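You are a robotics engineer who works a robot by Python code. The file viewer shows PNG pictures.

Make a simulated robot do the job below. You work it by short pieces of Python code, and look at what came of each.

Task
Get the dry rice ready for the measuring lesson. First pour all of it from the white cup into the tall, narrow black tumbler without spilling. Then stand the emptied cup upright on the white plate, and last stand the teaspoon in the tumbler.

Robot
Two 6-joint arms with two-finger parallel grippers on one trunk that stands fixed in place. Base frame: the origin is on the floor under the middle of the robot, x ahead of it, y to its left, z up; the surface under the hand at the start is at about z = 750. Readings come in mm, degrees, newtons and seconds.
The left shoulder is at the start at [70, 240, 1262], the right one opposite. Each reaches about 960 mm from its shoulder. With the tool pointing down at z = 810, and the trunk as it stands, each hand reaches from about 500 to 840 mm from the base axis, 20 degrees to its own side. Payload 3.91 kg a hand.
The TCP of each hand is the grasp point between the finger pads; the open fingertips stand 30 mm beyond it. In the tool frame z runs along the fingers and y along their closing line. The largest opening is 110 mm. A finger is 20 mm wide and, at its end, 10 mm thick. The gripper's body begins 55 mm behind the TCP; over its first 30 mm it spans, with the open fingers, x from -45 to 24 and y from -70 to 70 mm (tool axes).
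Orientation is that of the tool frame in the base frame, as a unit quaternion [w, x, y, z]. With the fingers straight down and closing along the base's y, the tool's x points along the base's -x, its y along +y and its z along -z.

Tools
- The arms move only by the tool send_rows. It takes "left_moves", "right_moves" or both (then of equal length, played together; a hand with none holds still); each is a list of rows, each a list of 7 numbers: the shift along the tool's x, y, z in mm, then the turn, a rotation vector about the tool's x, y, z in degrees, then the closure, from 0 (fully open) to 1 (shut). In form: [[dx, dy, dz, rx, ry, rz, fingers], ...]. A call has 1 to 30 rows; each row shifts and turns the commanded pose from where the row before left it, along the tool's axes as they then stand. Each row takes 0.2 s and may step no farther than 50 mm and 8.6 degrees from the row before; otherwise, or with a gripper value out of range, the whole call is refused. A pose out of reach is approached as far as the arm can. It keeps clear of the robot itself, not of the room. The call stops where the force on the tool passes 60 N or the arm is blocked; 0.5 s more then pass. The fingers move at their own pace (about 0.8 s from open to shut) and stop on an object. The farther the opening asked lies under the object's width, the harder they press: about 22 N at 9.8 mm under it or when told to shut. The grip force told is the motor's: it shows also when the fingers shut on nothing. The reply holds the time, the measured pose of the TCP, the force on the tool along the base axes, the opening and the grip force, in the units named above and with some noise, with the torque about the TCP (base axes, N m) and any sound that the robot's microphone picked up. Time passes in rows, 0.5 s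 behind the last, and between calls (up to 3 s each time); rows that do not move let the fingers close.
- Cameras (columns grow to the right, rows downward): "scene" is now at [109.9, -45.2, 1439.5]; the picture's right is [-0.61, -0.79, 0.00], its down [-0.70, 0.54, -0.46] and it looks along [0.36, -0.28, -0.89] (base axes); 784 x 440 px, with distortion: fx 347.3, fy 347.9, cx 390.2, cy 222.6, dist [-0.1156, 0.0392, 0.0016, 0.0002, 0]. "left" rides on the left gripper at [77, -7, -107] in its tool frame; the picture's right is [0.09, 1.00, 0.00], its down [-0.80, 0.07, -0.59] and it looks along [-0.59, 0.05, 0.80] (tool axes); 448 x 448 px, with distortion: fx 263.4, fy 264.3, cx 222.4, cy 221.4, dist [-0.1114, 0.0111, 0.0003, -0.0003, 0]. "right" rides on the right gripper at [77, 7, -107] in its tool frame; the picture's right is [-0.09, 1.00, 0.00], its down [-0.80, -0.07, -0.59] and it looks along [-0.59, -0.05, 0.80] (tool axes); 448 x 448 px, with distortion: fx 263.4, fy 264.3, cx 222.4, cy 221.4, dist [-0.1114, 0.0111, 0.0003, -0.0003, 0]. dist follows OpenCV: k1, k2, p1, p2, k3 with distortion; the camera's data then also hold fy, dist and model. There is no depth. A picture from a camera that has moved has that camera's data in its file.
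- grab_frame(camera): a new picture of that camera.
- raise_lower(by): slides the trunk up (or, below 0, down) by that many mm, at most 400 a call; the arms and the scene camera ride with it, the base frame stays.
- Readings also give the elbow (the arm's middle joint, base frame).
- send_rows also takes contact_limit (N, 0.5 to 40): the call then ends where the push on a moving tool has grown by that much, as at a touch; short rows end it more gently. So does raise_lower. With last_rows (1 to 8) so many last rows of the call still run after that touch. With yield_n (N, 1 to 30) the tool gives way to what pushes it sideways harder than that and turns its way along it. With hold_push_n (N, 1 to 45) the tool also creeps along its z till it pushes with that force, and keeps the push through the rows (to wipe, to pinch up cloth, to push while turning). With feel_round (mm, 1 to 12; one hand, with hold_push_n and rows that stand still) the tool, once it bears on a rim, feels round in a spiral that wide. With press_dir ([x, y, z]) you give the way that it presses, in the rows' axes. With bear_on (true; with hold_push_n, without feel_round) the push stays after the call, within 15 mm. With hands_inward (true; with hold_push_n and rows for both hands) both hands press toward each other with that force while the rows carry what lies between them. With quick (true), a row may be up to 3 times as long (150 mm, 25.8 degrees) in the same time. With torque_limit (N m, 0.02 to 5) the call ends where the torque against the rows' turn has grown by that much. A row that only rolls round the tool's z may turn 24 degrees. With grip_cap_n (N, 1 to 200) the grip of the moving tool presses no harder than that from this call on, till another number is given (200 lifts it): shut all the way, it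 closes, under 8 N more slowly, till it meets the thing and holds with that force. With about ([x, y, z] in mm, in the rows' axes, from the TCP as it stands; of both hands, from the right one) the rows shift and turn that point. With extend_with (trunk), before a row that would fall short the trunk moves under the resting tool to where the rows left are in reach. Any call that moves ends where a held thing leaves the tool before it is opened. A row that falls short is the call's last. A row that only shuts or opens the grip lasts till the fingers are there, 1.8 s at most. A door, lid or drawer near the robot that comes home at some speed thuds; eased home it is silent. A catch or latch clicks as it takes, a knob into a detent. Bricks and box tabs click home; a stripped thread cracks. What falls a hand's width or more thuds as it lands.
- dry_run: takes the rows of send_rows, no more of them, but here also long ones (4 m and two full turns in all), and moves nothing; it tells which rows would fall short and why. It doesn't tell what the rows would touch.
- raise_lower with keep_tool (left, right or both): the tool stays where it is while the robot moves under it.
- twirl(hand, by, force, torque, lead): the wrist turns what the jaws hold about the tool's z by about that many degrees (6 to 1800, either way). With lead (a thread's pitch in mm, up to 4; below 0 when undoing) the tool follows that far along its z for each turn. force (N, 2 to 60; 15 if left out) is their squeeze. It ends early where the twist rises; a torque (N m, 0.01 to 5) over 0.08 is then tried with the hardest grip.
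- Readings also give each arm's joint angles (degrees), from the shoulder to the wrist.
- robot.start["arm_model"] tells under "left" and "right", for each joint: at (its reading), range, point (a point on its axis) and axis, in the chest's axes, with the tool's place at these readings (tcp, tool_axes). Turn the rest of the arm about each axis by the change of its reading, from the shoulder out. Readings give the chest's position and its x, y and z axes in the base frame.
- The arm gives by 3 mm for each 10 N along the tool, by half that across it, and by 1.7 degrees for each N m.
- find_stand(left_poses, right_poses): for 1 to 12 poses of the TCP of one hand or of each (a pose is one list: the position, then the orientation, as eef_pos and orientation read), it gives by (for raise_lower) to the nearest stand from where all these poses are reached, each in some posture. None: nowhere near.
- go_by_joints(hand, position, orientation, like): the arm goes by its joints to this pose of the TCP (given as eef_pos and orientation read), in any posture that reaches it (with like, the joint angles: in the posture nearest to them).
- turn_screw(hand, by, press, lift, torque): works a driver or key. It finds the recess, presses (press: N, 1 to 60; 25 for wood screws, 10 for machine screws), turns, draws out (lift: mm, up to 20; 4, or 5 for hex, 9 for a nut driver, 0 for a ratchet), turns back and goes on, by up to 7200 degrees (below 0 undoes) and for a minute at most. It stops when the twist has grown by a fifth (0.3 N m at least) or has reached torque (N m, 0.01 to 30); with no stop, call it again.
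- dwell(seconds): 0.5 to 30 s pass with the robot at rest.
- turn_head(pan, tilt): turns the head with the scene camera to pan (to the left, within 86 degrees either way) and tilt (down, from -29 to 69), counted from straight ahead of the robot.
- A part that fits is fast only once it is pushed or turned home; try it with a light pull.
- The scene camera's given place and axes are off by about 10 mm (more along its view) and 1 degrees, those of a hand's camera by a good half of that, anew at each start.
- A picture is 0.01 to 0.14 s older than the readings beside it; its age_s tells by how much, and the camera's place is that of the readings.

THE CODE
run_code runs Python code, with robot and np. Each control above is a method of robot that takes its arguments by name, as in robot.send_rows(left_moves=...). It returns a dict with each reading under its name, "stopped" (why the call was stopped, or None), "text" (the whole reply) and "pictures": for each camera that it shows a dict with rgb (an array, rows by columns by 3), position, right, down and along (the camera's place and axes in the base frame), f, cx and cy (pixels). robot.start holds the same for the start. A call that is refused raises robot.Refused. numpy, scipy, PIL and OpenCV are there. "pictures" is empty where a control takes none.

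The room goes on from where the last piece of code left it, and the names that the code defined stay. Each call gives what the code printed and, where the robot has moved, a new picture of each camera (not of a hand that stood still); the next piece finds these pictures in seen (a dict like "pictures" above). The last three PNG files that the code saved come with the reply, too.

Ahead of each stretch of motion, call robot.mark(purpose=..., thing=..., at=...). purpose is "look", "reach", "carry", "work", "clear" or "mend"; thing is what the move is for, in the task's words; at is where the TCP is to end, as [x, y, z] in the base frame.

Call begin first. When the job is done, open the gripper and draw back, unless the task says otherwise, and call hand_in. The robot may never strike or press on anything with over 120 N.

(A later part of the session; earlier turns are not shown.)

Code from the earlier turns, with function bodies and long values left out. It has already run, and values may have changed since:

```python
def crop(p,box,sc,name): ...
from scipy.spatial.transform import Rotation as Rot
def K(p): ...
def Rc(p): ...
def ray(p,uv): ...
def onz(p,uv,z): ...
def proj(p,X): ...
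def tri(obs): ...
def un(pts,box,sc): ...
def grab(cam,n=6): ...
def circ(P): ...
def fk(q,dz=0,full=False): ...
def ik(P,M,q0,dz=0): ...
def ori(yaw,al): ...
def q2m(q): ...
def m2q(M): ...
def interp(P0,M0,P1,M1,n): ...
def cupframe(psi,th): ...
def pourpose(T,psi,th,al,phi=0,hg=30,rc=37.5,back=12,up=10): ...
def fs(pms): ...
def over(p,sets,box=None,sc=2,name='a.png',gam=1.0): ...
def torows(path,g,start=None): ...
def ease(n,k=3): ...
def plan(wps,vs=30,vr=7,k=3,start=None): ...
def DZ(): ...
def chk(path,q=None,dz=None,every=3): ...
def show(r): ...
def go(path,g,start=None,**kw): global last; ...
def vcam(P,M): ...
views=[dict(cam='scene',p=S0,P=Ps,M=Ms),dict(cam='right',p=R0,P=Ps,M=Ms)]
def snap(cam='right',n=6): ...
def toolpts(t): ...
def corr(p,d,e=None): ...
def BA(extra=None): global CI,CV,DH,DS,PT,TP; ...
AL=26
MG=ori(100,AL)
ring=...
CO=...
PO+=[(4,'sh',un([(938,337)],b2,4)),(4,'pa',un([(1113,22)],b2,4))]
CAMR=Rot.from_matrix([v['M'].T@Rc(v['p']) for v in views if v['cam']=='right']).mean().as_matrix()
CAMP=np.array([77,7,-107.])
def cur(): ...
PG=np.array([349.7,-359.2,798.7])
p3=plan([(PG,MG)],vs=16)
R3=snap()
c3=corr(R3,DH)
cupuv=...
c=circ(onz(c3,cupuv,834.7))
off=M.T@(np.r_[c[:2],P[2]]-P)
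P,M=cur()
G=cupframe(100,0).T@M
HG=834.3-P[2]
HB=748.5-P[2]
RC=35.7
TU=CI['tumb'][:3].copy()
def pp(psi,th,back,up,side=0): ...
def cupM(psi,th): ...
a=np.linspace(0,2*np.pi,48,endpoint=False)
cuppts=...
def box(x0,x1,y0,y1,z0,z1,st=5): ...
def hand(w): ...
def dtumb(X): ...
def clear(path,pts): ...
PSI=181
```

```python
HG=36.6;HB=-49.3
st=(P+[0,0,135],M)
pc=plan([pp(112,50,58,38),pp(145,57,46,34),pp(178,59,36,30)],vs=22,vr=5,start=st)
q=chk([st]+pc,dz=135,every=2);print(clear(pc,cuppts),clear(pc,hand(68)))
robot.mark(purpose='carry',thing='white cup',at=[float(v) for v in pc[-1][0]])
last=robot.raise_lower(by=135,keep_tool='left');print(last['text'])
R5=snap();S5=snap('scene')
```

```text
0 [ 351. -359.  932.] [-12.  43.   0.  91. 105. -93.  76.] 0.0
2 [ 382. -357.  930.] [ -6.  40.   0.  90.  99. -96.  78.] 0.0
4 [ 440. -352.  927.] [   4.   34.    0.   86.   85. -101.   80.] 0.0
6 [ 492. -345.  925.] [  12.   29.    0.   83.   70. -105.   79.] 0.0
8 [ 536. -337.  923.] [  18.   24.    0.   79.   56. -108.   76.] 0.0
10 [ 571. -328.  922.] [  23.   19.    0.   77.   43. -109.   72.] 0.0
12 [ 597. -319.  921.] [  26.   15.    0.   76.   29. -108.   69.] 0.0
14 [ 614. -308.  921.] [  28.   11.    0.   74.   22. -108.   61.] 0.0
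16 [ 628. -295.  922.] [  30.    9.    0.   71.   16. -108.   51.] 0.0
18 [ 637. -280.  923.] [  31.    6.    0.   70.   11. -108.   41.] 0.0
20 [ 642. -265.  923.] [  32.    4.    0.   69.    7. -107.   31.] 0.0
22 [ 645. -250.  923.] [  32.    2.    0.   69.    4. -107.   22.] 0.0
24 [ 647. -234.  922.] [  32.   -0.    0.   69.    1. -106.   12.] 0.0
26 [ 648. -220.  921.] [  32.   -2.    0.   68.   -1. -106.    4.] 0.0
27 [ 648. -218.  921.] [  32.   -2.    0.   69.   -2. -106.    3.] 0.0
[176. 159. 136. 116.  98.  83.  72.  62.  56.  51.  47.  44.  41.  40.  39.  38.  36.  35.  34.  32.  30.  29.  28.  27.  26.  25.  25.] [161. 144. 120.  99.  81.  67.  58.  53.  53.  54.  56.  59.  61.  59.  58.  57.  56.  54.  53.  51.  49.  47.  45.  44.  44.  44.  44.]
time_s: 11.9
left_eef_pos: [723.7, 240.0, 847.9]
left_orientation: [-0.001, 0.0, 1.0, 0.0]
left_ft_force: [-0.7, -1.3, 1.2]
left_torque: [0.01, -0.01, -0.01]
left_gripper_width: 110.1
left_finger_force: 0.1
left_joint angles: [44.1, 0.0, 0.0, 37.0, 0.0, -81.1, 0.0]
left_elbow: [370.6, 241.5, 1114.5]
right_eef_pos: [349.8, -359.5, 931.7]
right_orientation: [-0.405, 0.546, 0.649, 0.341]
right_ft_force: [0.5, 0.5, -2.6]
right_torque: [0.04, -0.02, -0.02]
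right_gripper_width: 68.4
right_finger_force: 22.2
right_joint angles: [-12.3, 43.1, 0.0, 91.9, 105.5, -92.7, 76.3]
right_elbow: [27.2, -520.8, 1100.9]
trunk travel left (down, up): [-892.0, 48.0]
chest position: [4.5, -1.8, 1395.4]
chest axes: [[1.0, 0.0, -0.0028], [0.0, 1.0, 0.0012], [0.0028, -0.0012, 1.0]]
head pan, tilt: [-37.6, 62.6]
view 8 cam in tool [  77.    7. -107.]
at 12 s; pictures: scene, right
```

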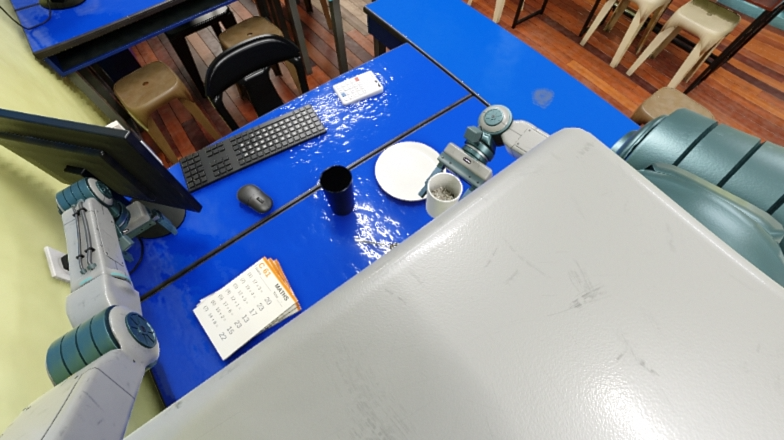

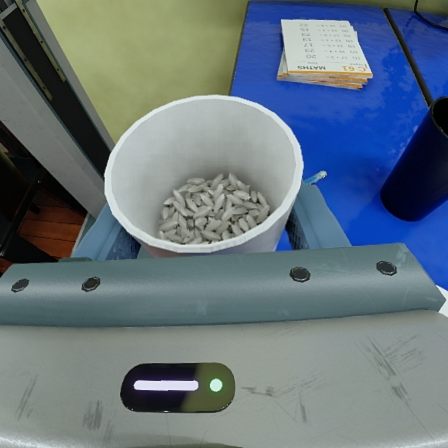

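```python
def bk(th): return np.interp(th,[57,75,90,105,135],[36,20,15,14,10])
def upf(th): return np.interp(th,[57,75,90,105,135],[32,15,7,4,4])
for psi in (155,165,172,180):
    pc=plan([pp(112,50,58,38),pp(145,55,46,35),pp(psi,57,36,32)],vs=45,vr=10,k=1)
    pr=[pp(psi,th,bk(th),upf(th)) for th in range(65,146,8)]
    print(psi,len(pc+pr),robot.dry_run(right_moves=torows(pc+pr,1))['text'])
    chk(pr,np.array([32,-2,0,69,-2,-106,3.]),every=2)
over(corr(R5,DH),[ring(CI[c]) for c in ('tumb','tbase')],(280,0,448,240),4,'a.png')
over(corr(S5,DS),[ring(CI[c]) for c in ('tumb','tbase','plate')],(300,130,460,230),7,'b.png')
```

```text
155 22 right hand would fall short: row 19, 20, 21, 22 (row 19: the arm would meet the robot's body; short by 4.0 mm and 4.0 degrees; the last pose is in reach with the trunk moved by -750.0 mm; with extend_with the robot looks for a place from which the rows are in reach)
0 [ 632. -247.  920.] [  27.    1.    0.   77.    0. -104.   25.] 0.0
2 [ 616. -240.  920.] [ 18.  -3.   0.  89. -10. -92.  24.] 0.0
4 [ 604. -234.  925.] [ 10.  -7.   0.  97. -21. -77.  24.] 0.0
6 [ 592. -228.  930.] [  2. -11.   0. 101. -32. -58.  27.] 0.0
8 [ 577. -222.  934.] [ -4. -14.   0. 100. -49. -38.  39.] 0.0
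10 [ 564. -215.  934.] [ -8. -15.   0.  95. -90. -24.  77.] 0.0
165 23 every row is in reach
0 [ 637. -235.  920.] [  28.   -1.    0.   76.   -1. -103.   15.] 0.0
2 [ 620. -230.  920.] [ 18.  -3.   0.  89.  -7. -91.  14.] 0.0
4 [ 607. -227.  925.] [  9.  -6.   0.  98. -14. -75.  14.] 0.0
6 [ 594. -223.  930.] [  1.  -9.   0. 102. -21. -56.  16.] 0.0
8 [ 578. -219.  934.] [ -5. -11.   0. 102. -32. -34.  23.] 0.0
10 [ 564. -215.  934.] [-10. -11.   0.  98. -73. -15.  63.] 0.0
172 23 every row is in reach
0 [ 639. -225.  920.] [  28.   -2.    0.   76.   -2. -103.    8.] 0.0
2 [ 621. -223.  920.] [ 18.  -3.   0.  89.  -6. -91.   8.] 0.0
4 [ 608. -221.  925.] [  9.  -5.   0.  98.  -9. -75.   7.] 0.0
6 [ 595. -219.  930.] [  1.  -7.   0. 103. -13. -55.   8.] 0.0
8 [ 579. -217.  934.] [ -6.  -8.   0. 103. -18. -33.  12.] 0.0
10 [ 564. -215.  934.] [-10.  -8.   0.  99. -50. -10.  43.] 0.0
180 24 every row is in reach
0 [ 639. -215.  920.] [  28.   -3.    0.   76.   -3. -103.    1.] 0.0
2 [ 622. -215.  920.] [ 18.  -3.   0.  89.  -3. -90.   0.] 0.0
4 [ 609. -215.  925.] [  9.  -4.   0.  98.  -4. -74.  -1.] 0.0
6 [ 595. -215.  930.] [  1.  -4.   0. 103.  -3. -55.  -1.] 0.0
8 [ 579. -215.  934.] [ -6.  -4.   0. 104.  -2. -32.  -2.] 0.0
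10 [ 564. -215.  934.] [-10.  -4.   0.  99.   1.  -8.  -4.] 0.0
at 12 s; pictures: scene, a.png, b.png
```

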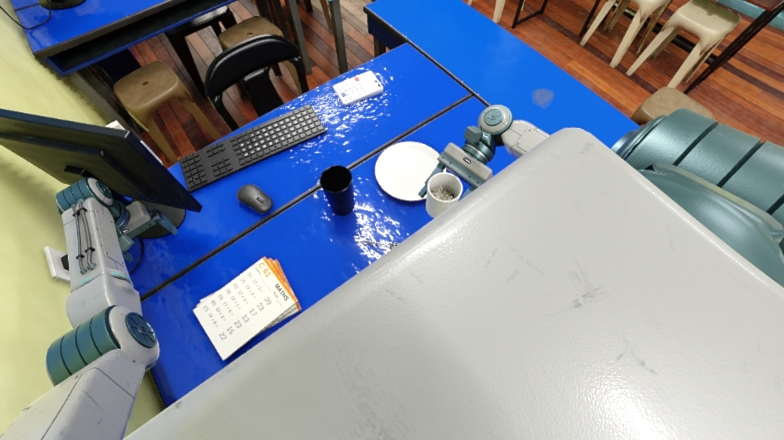

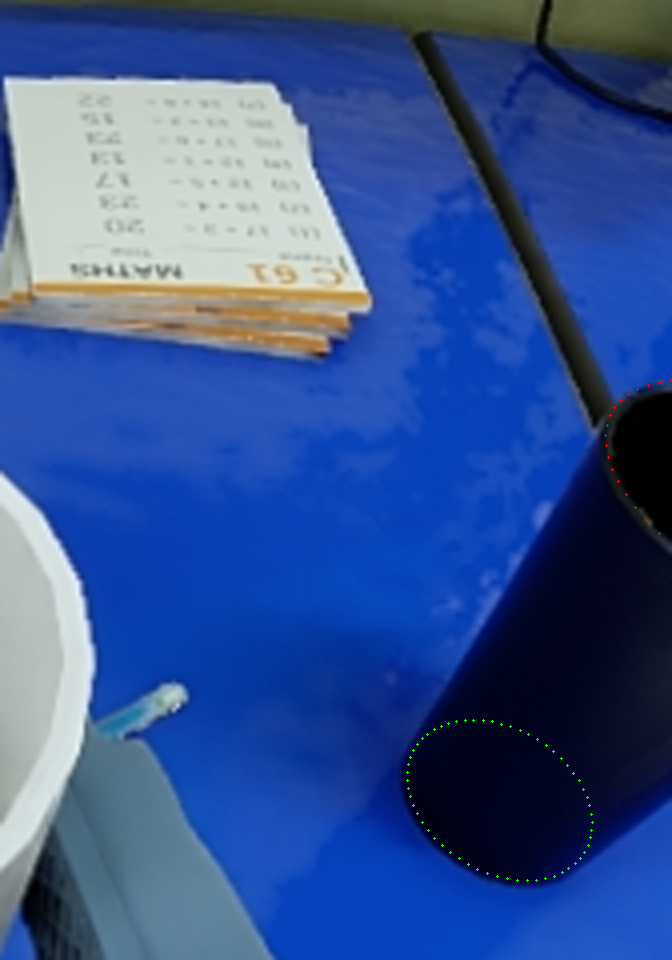

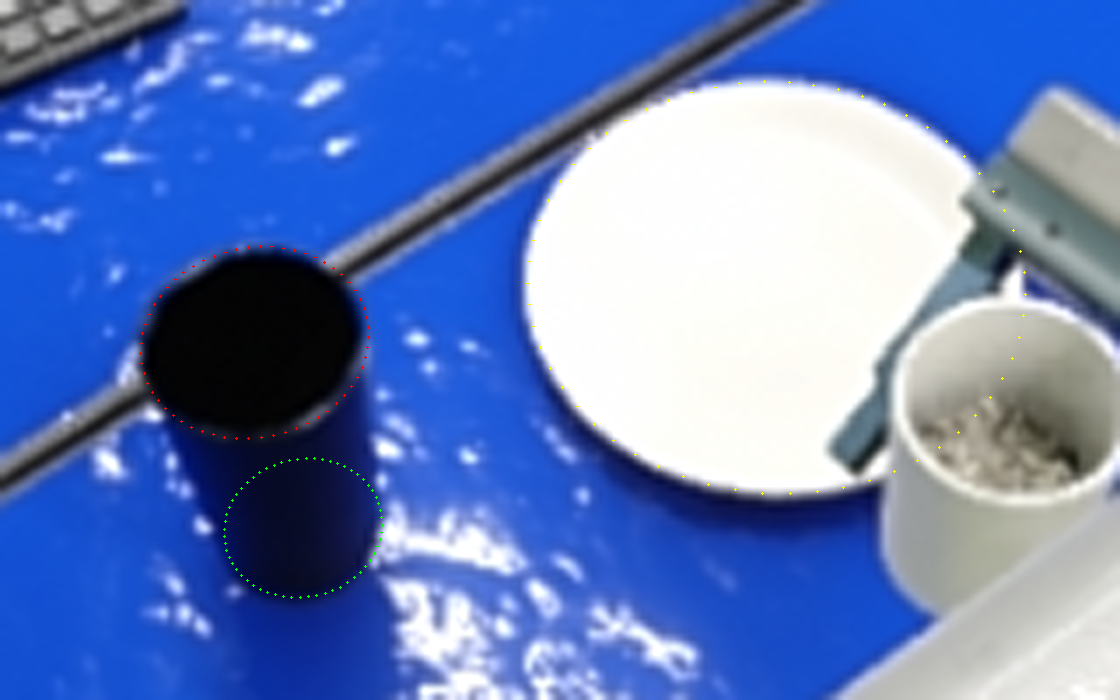

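```python
PSI=170
pc=plan([pp(112,47,58,38),pp(142,53,47,35),pp(PSI,55,37,32)],vs=20,vr=4.2)
print(len(pc),robot.dry_run(right_moves=torows(pc,1)[:30])['text']);chk(pc)
go(pc,1)
R6=snap();S6=snap('scene')
def cupring(P,M): return (np.c_[RC*np.cos(a),RC*np.sin(a),np.full(48,HG)]@ori(0,AL))@M.T+P
over(corr(R6,DH),[ring(CI['tumb']),cupring(*cur())],(70,0,370,270),4,'a.png',gam=.7)
```

```text
29 every row is in reach
0 [ 360. -360.  931.] [-10.  42.   0.  91. 104. -94.  77.] 0.0
3 [ 432. -353.  926.] [   2.   35.    0.   86.   87. -101.   80.] 0.0
6 [ 502. -343.  922.] [  13.   28.    0.   81.   69. -106.   78.] 0.0
9 [ 557. -332.  920.] [  21.   21.    0.   76.   51. -108.   74.] 0.0
12 [ 595. -320.  918.] [  26.   16.    0.   74.   34. -108.   69.] 0.0
15 [ 617. -306.  919.] [  29.   12.    0.   71.   24. -109.   59.] 0.0
18 [ 632. -289.  920.] [  32.    8.    0.   68.   17. -109.   47.] 0.0
21 [ 641. -270.  921.] [  33.    5.    0.   66.   11. -109.   34.] 0.0
24 [ 646. -251.  920.] [  34.    2.    0.   65.    6. -109.   22.] 0.0
27 [ 648. -232.  919.] [  34.   -0.    0.   65.    2. -108.   12.] 0.0
28 [ 648. -230.  919.] [  34.   -0.    0.   65.    1. -108.   11.] 0.0
{'stopped': None, 'time_s': 18.9, 'right_eef_pos': [646.2, -227.1, 919.1], 'right_orientation': [-0.079, 0.087, 0.993, 0.006], 'right_ft_force': [-0.7, -0.2, -1.8], 'right_torque': [-0.01, 0.04, -0.01], 'right_gripper_width': 68.4, 'right_finger_force': 22.1, 'right_joint angles': [33.7, -0.9, 0.0, 66.7, 0.9, -109.0, 10.7], 'right_elbow': [312.4, -231.7, 1068.0], 'chest position': [5.7, -1.3, 1395.7]}
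  > right joints allow a turn about the tool's z of: [160.0, -180.0]
miss [-1.24  1.46  1.91] [0.07 0.01 0.06]
view 10 cam in tool [  77.    7. -107.]
at 19 s; pictures: scene, right, a.png
```

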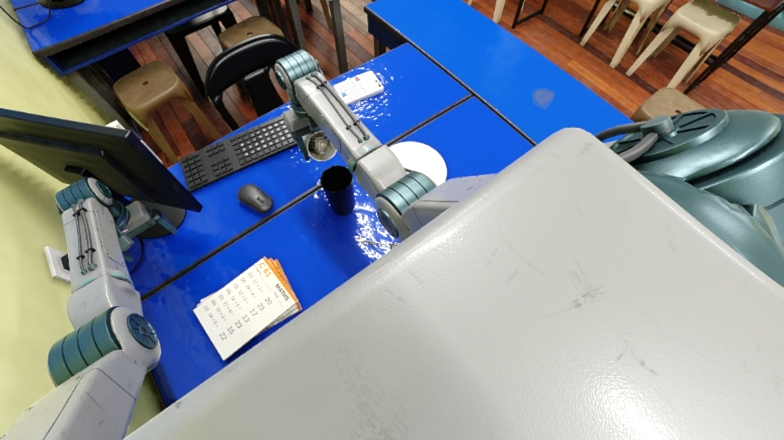

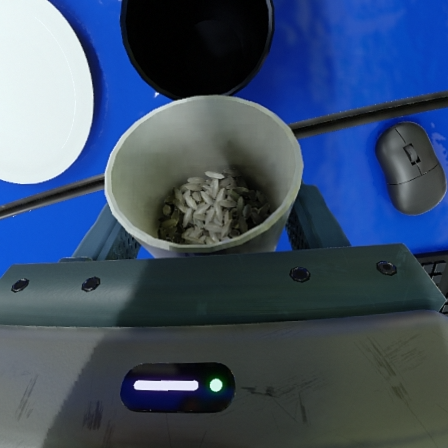

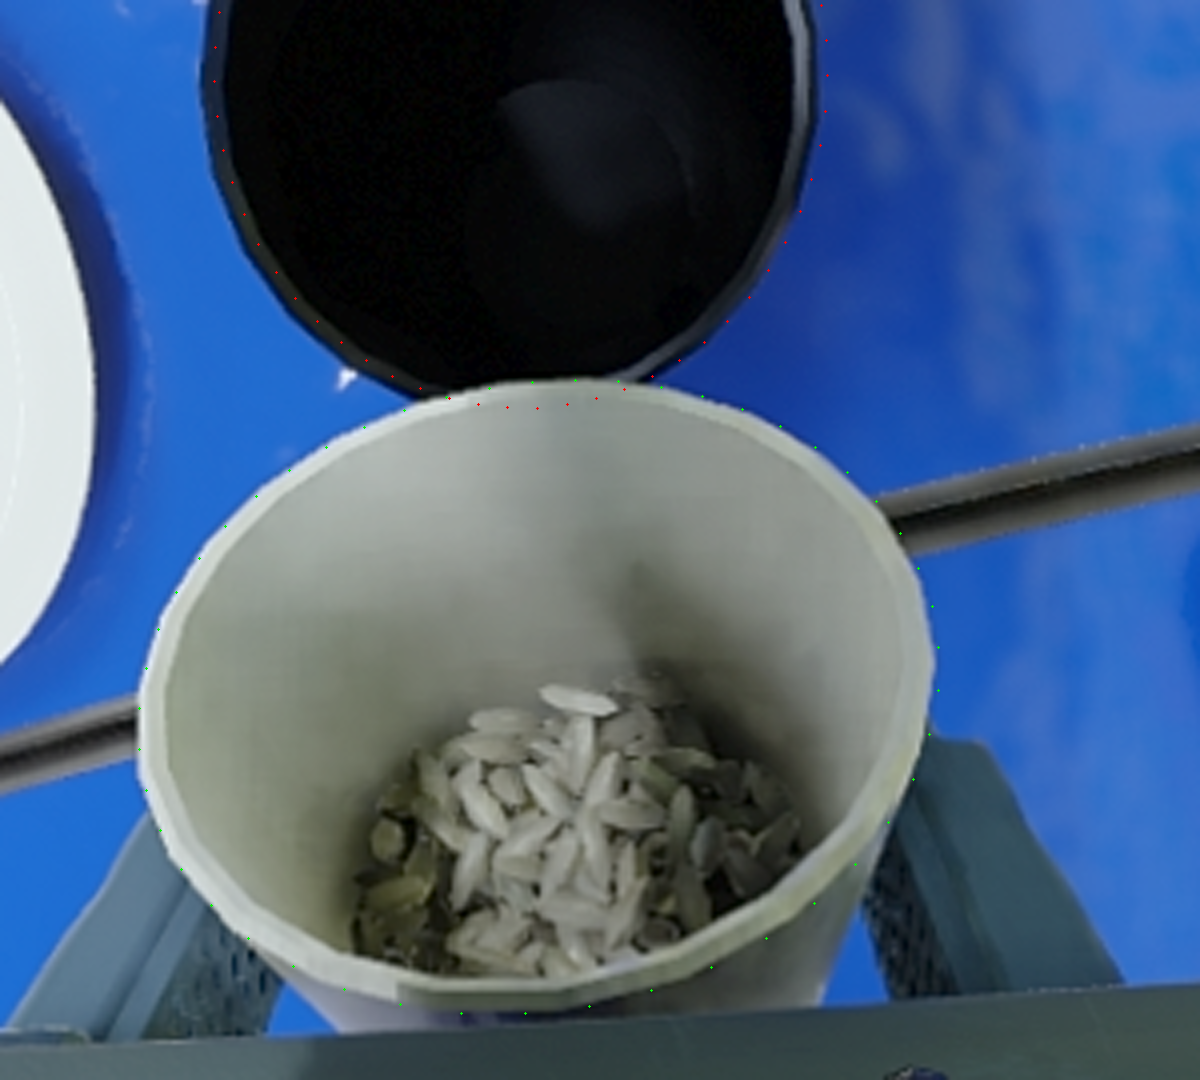

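```python
b6=(70,0)
tu6=un([(207,10),(200,85),(214,175),(245,255),(295,322),(355,370),(410,396),(660,375),(715,330),(765,268),(802,190),(818,105),(812,20)],b6,4)
for z in (876,879,882): print(z,circ(onz(corr(R6,DH),tu6,z)))
CO+=[(10,'tumb',tu6),(8,'tumb',un([(660,382),(620,400),(603,432),(615,490),(640,525),(665,548)],(280,0),4)),
 (8,'tbase',un([(404,785),(425,835),(475,874),(525,885),(565,876)],(280,0),4)),
 (10,'plate',un([(5,105),(60,215),(94,370),(82,515),(40,610),(5,658)],b6,4))]
PO+=[(8,'pa',un([(371,295)],(280,0),4)),(8,'p20',un([(126,229)],(280,0),4)),(8,'sh',un([(185,688)],(280,0),4))]
BA()
P,M=cur()
cu6=un([(138,735),(160,620),(225,522),(330,440),(460,392),(590,378),(710,398),(820,455),(895,540),(933,660),(910,785),(830,885),(700,968),(570,1008),(420,1006),(280,965),(170,855)],b6,4)
def incup(p,uv,P,M,h):
    C=M@ori(0,AL).T;c=corr(p,DH);o=C.T@(c['position']-P);d=ray(c,uv)@C
    return o+d*((h-o[2])/d[:,2])[:,None]
for h in (35,36.6,38): print(h,circ(incup(R6,cu6,P,M,h)))
```

```text
876 [ 561.88 -216.41   40.37]
879 [ 562.57 -216.27   39.61]
882 [ 563.26 -216.13   38.85]
0 cup [ 0.4  1.   1.5 -0.5  0.2  1.5  0.7 -0.7]
1 cup [ 0.   1.4  0.3  0.1  0.3  0.7  0.8 -0.3]
0 plate [ 0.9  2.8  1.1 -3.1  1.1  1.4  0.5 -1.6]
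1 plate [-1.4  1.8  0.6  0.3 -0.1 -0.1  0.9 -1.8]
1 tumb [-0.6  1.6 -1.4 -2.9  0.1 -0.6]
0 tumb [-0.2 -1.1  0.2 -0.7 -0.5  0.4  0.6  0.2]
0 tbase [-1.4 -0.2  0.1 -0.2 -0.2]
1 tbase [-0.7  0.9  0.6  0.2]
2 tbase [-0.2 -0.5 -0.8 -0.8]
2 tumb [-0.2  0.1 -0.1 -1.1  1.5 -0.4 -0.2 -0.9]
2 cup [ 0.1  0.2 -0.1 -0.2  0.2 -0.4  0.4  0.3]
2 cbase [ 0.4  0.2 -0.2 -0.4]
1 cbase [-0.1  0.4 -0.4 -0.6]
0 cbase [ 0.5 -0.3 -0.4]
2 plate [-0.9  0.1  1.1 -0.1 -0.6 -1.   0.2]
4 cup [-0.1  0.2  0.1  0.1 -0.6 -0.4  0.1  0.4 -0.1 -0.3 -0.2 -0.3]
4 cbase [ 0.2  0.1 -0.3  0.   0.1]
4 tbase [ 0.2  0.4  0.5 -0.7 -0.4]
4 plate [-0.7  0.   0.3  0.2  0. ]
10 tumb [-0.1  0.  -0.   0.3  0.2  0.  -0.2  0.1 -0.1 -0.   0.2  0.1 -0.1]
8 tumb [ 0.7  0.  -0.4  0.2  0.4  0.1]
8 tbase [-0.1  0.2  0.4  0.3  0.8]
10 plate [-0.2 -0.1  0.1  0.2 -0.3  0.1]
1 sb [-1.1   0.22]
cost 48.8728578163392 DH [ 4.69  4.36  6.59  0.49  0.08 -0.39] [0.38 0.54 0.8  0.11 0.09 0.12] 
DS [-5.4  -2.1   0.43 -1.07 -0.42 -0.01] [2.83 2.72 1.98 0.24 0.23 0.15] 
tool [  9.53  30.03  22.88 -62.92  24.92  45.53]
cup [ 349.79 -359.19  835.36   36.08] [0.42 0.66 0.84 0.16]
cbase [ 349.77 -359.19  749.15   32.05] [0.5  0.71 1.63 0.61]
tumb [ 562.02 -215.43  879.7    39.41] [0.54 0.49 0.82 0.16]
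tbase [ 561.99 -215.45  748.65   31.1 ] [0.61 0.57 1.39 0.74]
plate [ 529.62 -424.95  769.88   99.62] [0.66 0.68 1.01 0.31]
blot [ 501.11 -977.13  748.47] [2.58 3.4  1.88]
mw [696.19 -39.25 782.54] [2.51 2.24 2.88]
p20 [448.24  75.98 766.11] [1.34 2.23 2.12]
pa [550.43  28.39 770.08] [1.41 2.13 1.84]
pb [538.92 237.45 767.16] [2.16 3.17 3.  ]
pc [387.61  22.43 751.45] [1.46 1.98 2.1 ]
sb [ 349.38 -269.46  763.05] [1.   1.37 2.7 ]
sh [ 460.27 -182.67  751.67] [0.91 1.43 1.7 ]
35 [ 2.29  0.41 36.78]
36.6 [ 0.85  0.16 35.98]
38 [-0.41 -0.06 35.27]
at 19 s; pictures: none, as the robot has not moved
```

```python
TU=np.array([562.2,-215.8,879.7]);RC=36.4
def bk(th): return np.interp(th,[55,68,80,105,135],[37,20,17,16,11])
def upf(th): return np.interp(th,[55,68,80,90,100,110,135],[32,16,9,5,2.5,1.5,1.5])
def pour(ths): return [pp(PSI,t,bk(t),upf(t)) for t in ths]
print(clear(pour(range(55,141,5)),cuppts),clear(pour(range(55,141,5)),hand(68)))
robot.mark(purpose='work',thing='white cup with the rice, over the black tumbler',at=[float(v) for v in pour([130])[0][0]])
pa=pour([56,58,60.5,63,65.5,68,70,72,74,75.5,77,78.5,80,81,82])
P,M=cur();P=(P+np.array(last['right_eef_pos']))/2
go(pa,1,start=(P,M))
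R7=snap()
over(corr(R7,DH),[ring(np.r_[TU,39.4]),cupring(*cur())],(70,0,370,270),4,'a.png',gam=.7)
```

```text
[27. 20. 13.  9.  8.  7.  7.  7.  7.  8.  9. 11. 13. 16. 17. 16. 15. 15.] [44. 39. 33. 30. 30. 29. 29. 29. 30. 30. 30. 31. 31. 32. 33. 34. 36. 37.]
{'stopped': None, 'time_s': 22.4, 'right_eef_pos': [619.9, -224.7, 919.8], 'right_orientation': [0.156, 0.086, 0.984, -0.014], 'right_ft_force': [0.1, 0.6, -1.8], 'right_torque': [-0.01, 0.04, -0.03], 'right_gripper_width': 68.4, 'right_finger_force': 22.0, 'right_joint angles': [17.2, -3.3, 0.0, 90.8, -6.4, -89.9, 9.5], 'right_elbow': [211.2, -215.3, 1014.6], 'chest position': [4.5, 0.2, 1396.4]}
  > right joints allow a turn about the tool's z of: [160.0, -180.0]
miss [ 1.49 -2.    0.66] [ 0.08 -0.12  0.02]
view 12 cam in tool [  76.99    7.   -106.96]
at 23 s; pictures: scene, right, a.png
```

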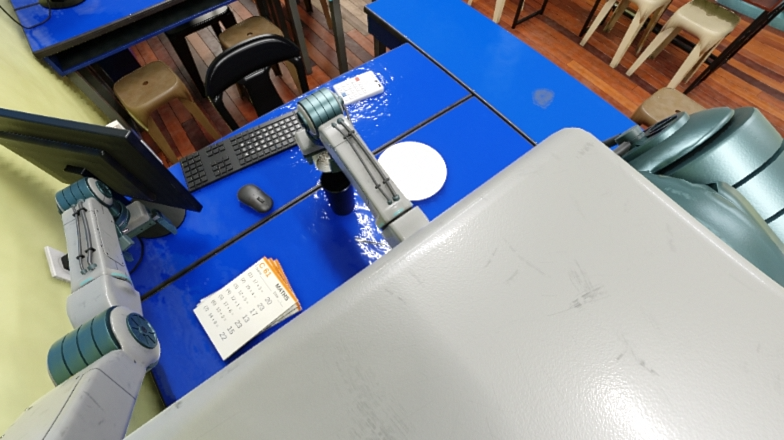

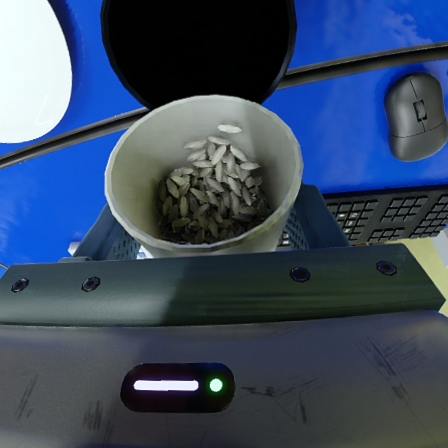

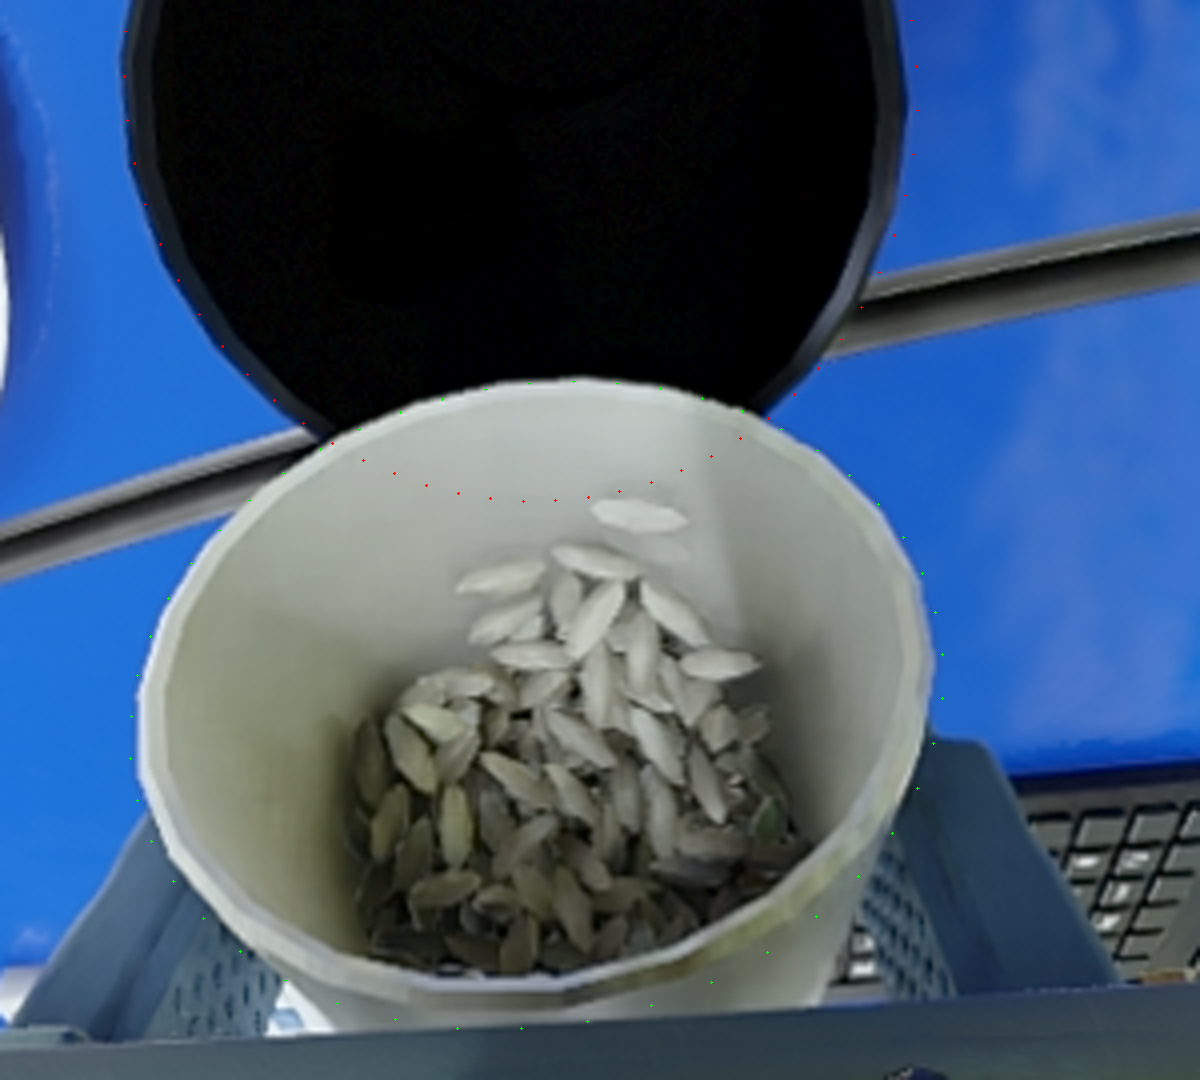

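```python
def rel(p,uv,th,P,M):
    c=circ(onz(corr(p,DH),uv,TU[2]));lip=P+M@ori(0,AL).T@np.array([RC,0,HG])
    d=cupframe(PSI,0).T@(lip-np.r_[c[:2],TU[2]]);print('tumbler',c,'lip fwd,side,up',d,'wanted',-bk(th),0,upf(th));return d-[-bk(th),0,upf(th)]
Pv=R7['position']-Rc(R7)@CAMR.T@CAMP;Mv=Rc(R7)@CAMR.T
tu7=un([(127,10),(122,85),(133,180),(165,275),(220,355),(280,410),(315,436),(775,405),(825,355),(870,280),(897,195),(907,100),(896,10)],b6,4)
e=rel(R7,tu7,82,Pv,Mv);e[2]=0
st=(pa[-1][0]+cupframe(PSI,0)@e*.8,pa[-1][1])
pb=pour(np.linspace(82.8,100,24))
go(pb,1,start=st)
R8=snap()
over(corr(R8,DH),[ring(np.r_[TU,39.4])],(70,0,370,270),4,'a.png',gam=.7)
```

```text
tumbler [ 562.59 -216.67   39.19] lip fwd,side,up [-18.34   0.89   8.64] wanted -16.92 0 8.2
{'stopped': None, 'time_s': 28.1, 'right_eef_pos': [607.6, -221.6, 925.8], 'right_orientation': [0.307, 0.082, 0.948, -0.028], 'right_ft_force': [-0.1, 0.6, -0.8], 'right_torque': [-0.02, 0.02, 0.0], 'right_gripper_width': 68.4, 'right_finger_force': 21.8, 'right_joint angles': [7.8, -5.9, 0.0, 99.5, -11.8, -71.5, 9.1], 'right_elbow': [146.2, -198.7, 994.7], 'chest position': [4.2, 0.1, 1396.4]}
  > right joints allow a turn about the tool's z of: [160.0, -180.0]
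miss [0.57 0.44 1.29] [-0.15  0.18 -0.09]
view 13 cam in tool [  77.    7. -107.]
at 28 s; pictures: scene, right, a.png
```

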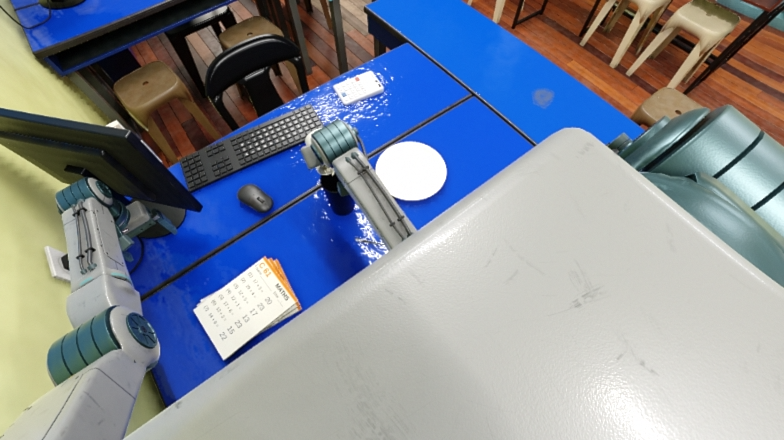

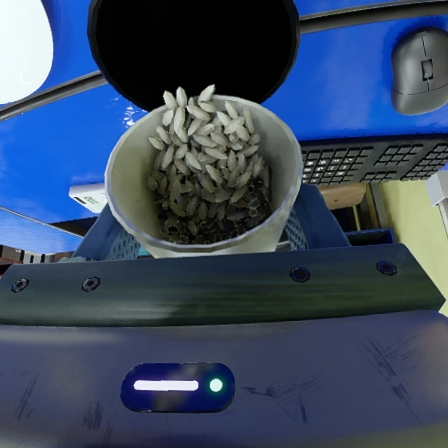

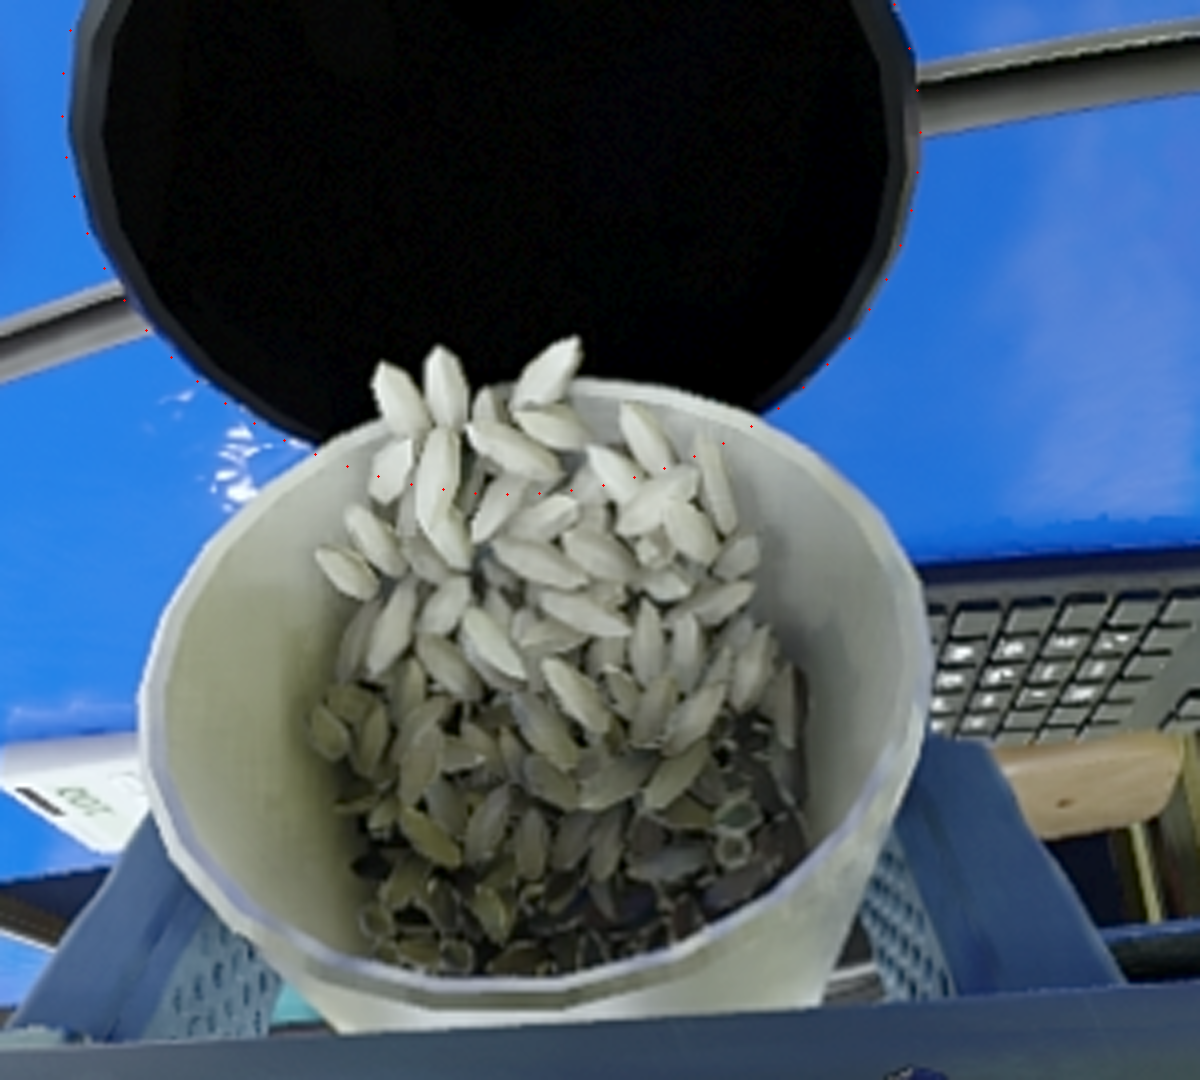

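```python
st=(pb[-1][0]+[0.3,0.5,0.8],pb[-1][1])
def bk(th): return np.interp(th,[55,68,80,100,105,135],[37,20,17,16,13,11])
def upf(th): return np.interp(th,[55,68,80,90,100,110,120,135],[32,16,9,5,2.5,-1,-2,-2])
pc2=pour(np.linspace(100.6,118,30));print(clear(pc2,cuppts))
go(pc2,1,start=st)
R9=snap()
over(corr(R9,DH),[ring(np.r_[TU,39.4])],(50,0,350,270),4,'a.png',gam=.7)
```

```text
[ 8.  8.  8.  9.  9.  9.  9.  9.  9.  9.  9.  9.  9. 10. 10. 10. 10. 10. 10. 10. 11. 11. 11. 11. 12. 12. 12. 12. 12. 13.]
{'stopped': None, 'time_s': 34.7, 'right_eef_pos': [589.9, -219.5, 930.3], 'right_orientation': [0.454, 0.079, 0.887, -0.041], 'right_ft_force': [-1.0, -0.5, -1.0], 'right_torque': [0.01, -0.03, 0.04], 'right_gripper_width': 68.2, 'right_finger_force': 22.0, 'right_joint angles': [-1.7, -7.9, 0.0, 103.3, -17.1, -47.7, 11.0], 'right_elbow': [79.2, -185.7, 991.6], 'chest position': [5.7, 0.1, 1396.2]}
  > right joints allow a turn about the tool's z of: [160.0, -180.0]
miss [ 0.01 -0.85  1.53] [-0.18 -0.16 -0.1 ]
view 14 cam in tool [  77.    7. -107.]
at 35 s; pictures: scene, right, a.png
```

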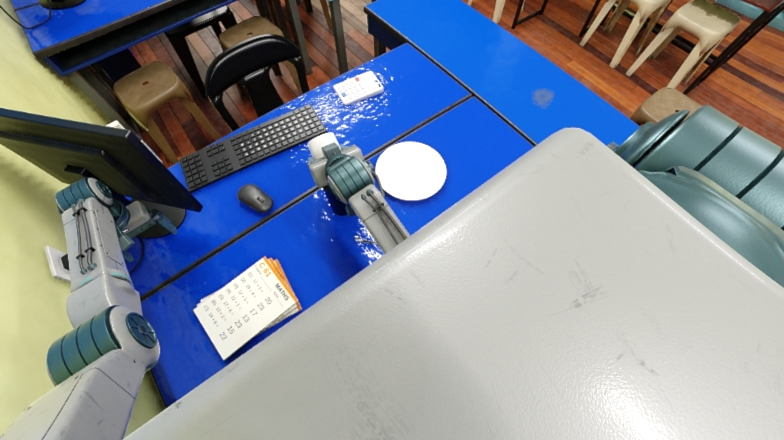

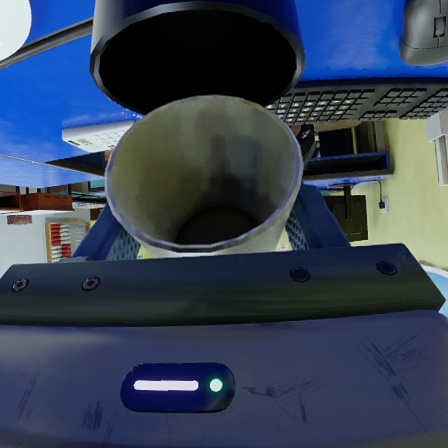

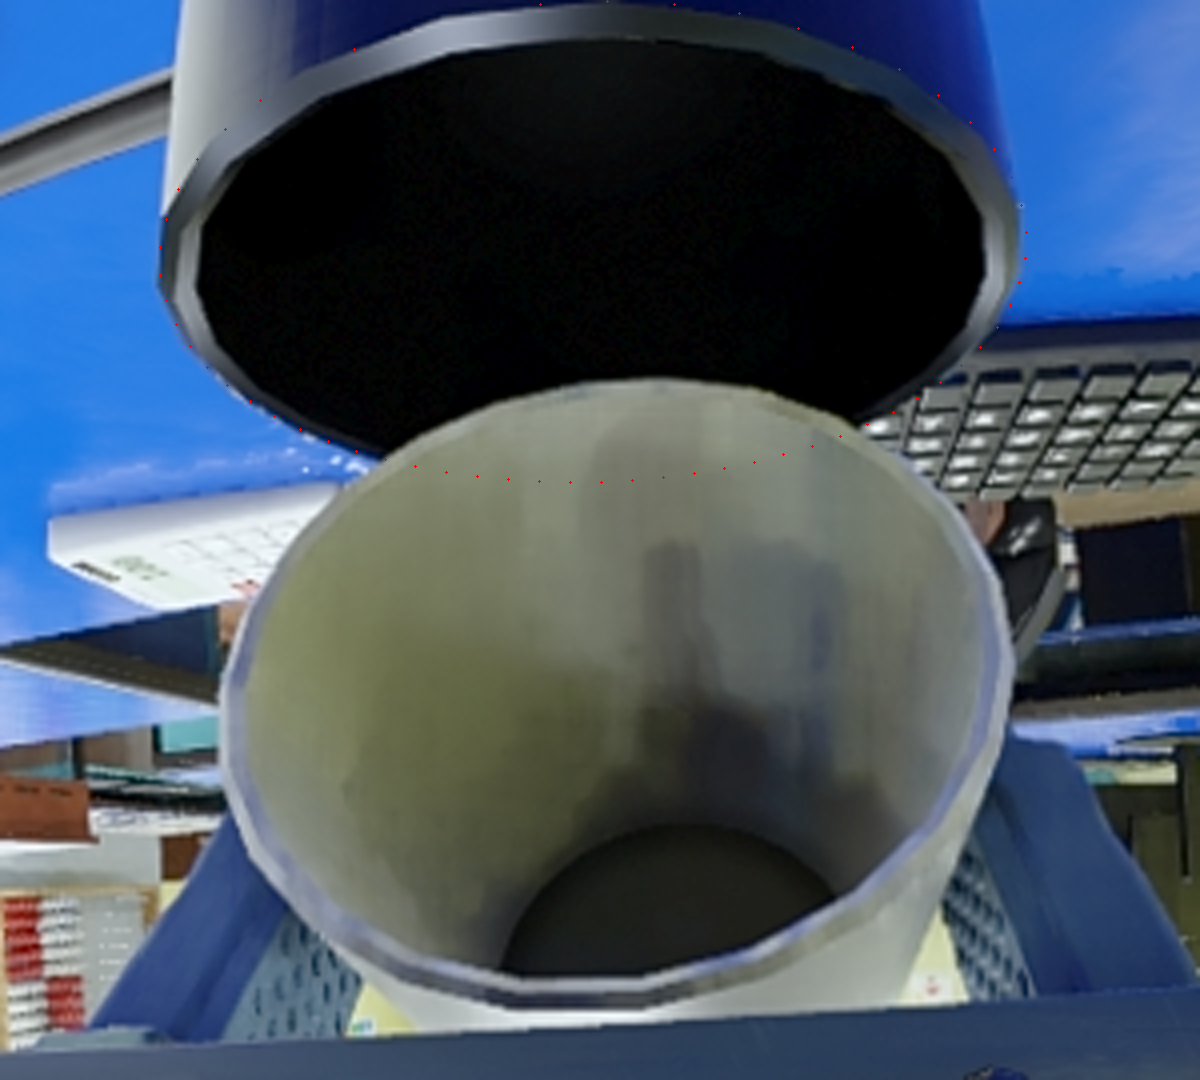

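```python
PL=np.array([529.6,-425.]);YP=72
pd=plan([pp(PSI,92,22,18),pp(PSI-8,58,38,40)],vs=20,vr=7)
pe=plan([([603,-345,905],cupM(115,38)),([540,-418,860],cupM(YP+5,4)),([*PL,818],cupM(YP,0))],vs=25,vr=7.5,start=pd[-1])
q=chk(pd+pe);print(clear(pd+pe,cuppts),clear(pd+pe,hand(68)))
print([round(float((cuppts@m.T+p)[:,2].min())) for p,m in pe])
t=robot.dry_run(right_moves=torows((pd+pe)[::2]+[pe[-1]],1))['text'];print(t)
if 'short' not in t:
    robot.mark(purpose='carry',thing='emptied white cup, to the white plate',at=[529.6,-425,804])
    go(pd,1);R10=snap(n=10);S10=snap('scene')
    over(R10,[],(70,0,370,270),4,'a.png',gam=.55)
    over(S10,[],(280,130,460,270),6,'b.png')
```

```text
0 [ 592. -221.  930.] [ -0.  -7.   0. 103. -16. -51.  11.] 0.0
3 [ 613. -224.  935.] [ 10.  -5.   0.  99. -11. -75.   9.] 0.0
6 [ 632. -231.  935.] [ 21.  -2.   0.  87.  -5. -95.  13.] 0.0
9 [ 645. -242.  932.] [  31.    1.    0.   72.    2. -107.   18.] 0.0
12 [ 641. -259.  929.] [  33.    4.    0.   69.    8. -109.   24.] 0.0
15 [ 624. -304.  918.] [  32.   11.    0.   66.   23. -110.   43.] 0.0
18 [ 604. -344.  905.] [  30.   18.    0.   64.   38. -108.   61.] 0.0
21 [ 577. -380.  892.] [  24.   26.    0.   61.   62. -100.   70.] 0.0
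24 [ 549. -410.  872.] [ 18.  31.   0.  57.  84. -91.  74.] 0.0
27 [ 531. -424.  827.] [ 15.  31.   0.  46.  96. -85.  68.] 0.0
28 [ 530. -425.  818.] [ 16.  31.   0.  44.  96. -84.  66.] 0.0
[ 14.  14.  16.  18.  20.  23.  26.  29.  32.  34.  35.  35.  35.  36.  37.  41.  45.  50.  55.  64.  74.  85.  96. 107. 117. 126. 132. 136. 138.] [ 30.  33.  36.  39.  41.  42.  44.  45.  47.  49.  49.  48.  47.  46.  48.  52.  58.  65.  74.  82.  91. 101. 111. 122. 128. 133. 138. 141. 142.]
[877, 874, 870, 866, 862, 857, 852, 847, 843, 838, 834, 830, 825, 819, 811, 795, 778, 770]
every row is in reach
{'stopped': None, 'time_s': 37.2, 'right_eef_pos': [646.6, -241.5, 931.6], 'right_orientation': [-0.053, 0.155, 0.986, 0.008], 'right_ft_force': [0.4, 0.5, -1.6], 'right_torque': [-0.02, 0.04, 0.02], 'right_gripper_width': 68.2, 'right_finger_force': 22.7, 'right_joint angles': [32.3, 0.7, 0.0, 70.7, 2.6, -108.6, 18.1], 'right_elbow': [306.4, -242.9, 1059.5], 'chest position': [5.8, -0.3, 1395.8]}
  > right joints allow a turn about the tool's z of: [150.0, -190.0]
miss [ 0.29  1.63 -0.25] [0.09 0.17 0.21]
view 15 cam in tool [  77.    7. -107.]
at 37 s; pictures: scene, right, a.png, b.png
```

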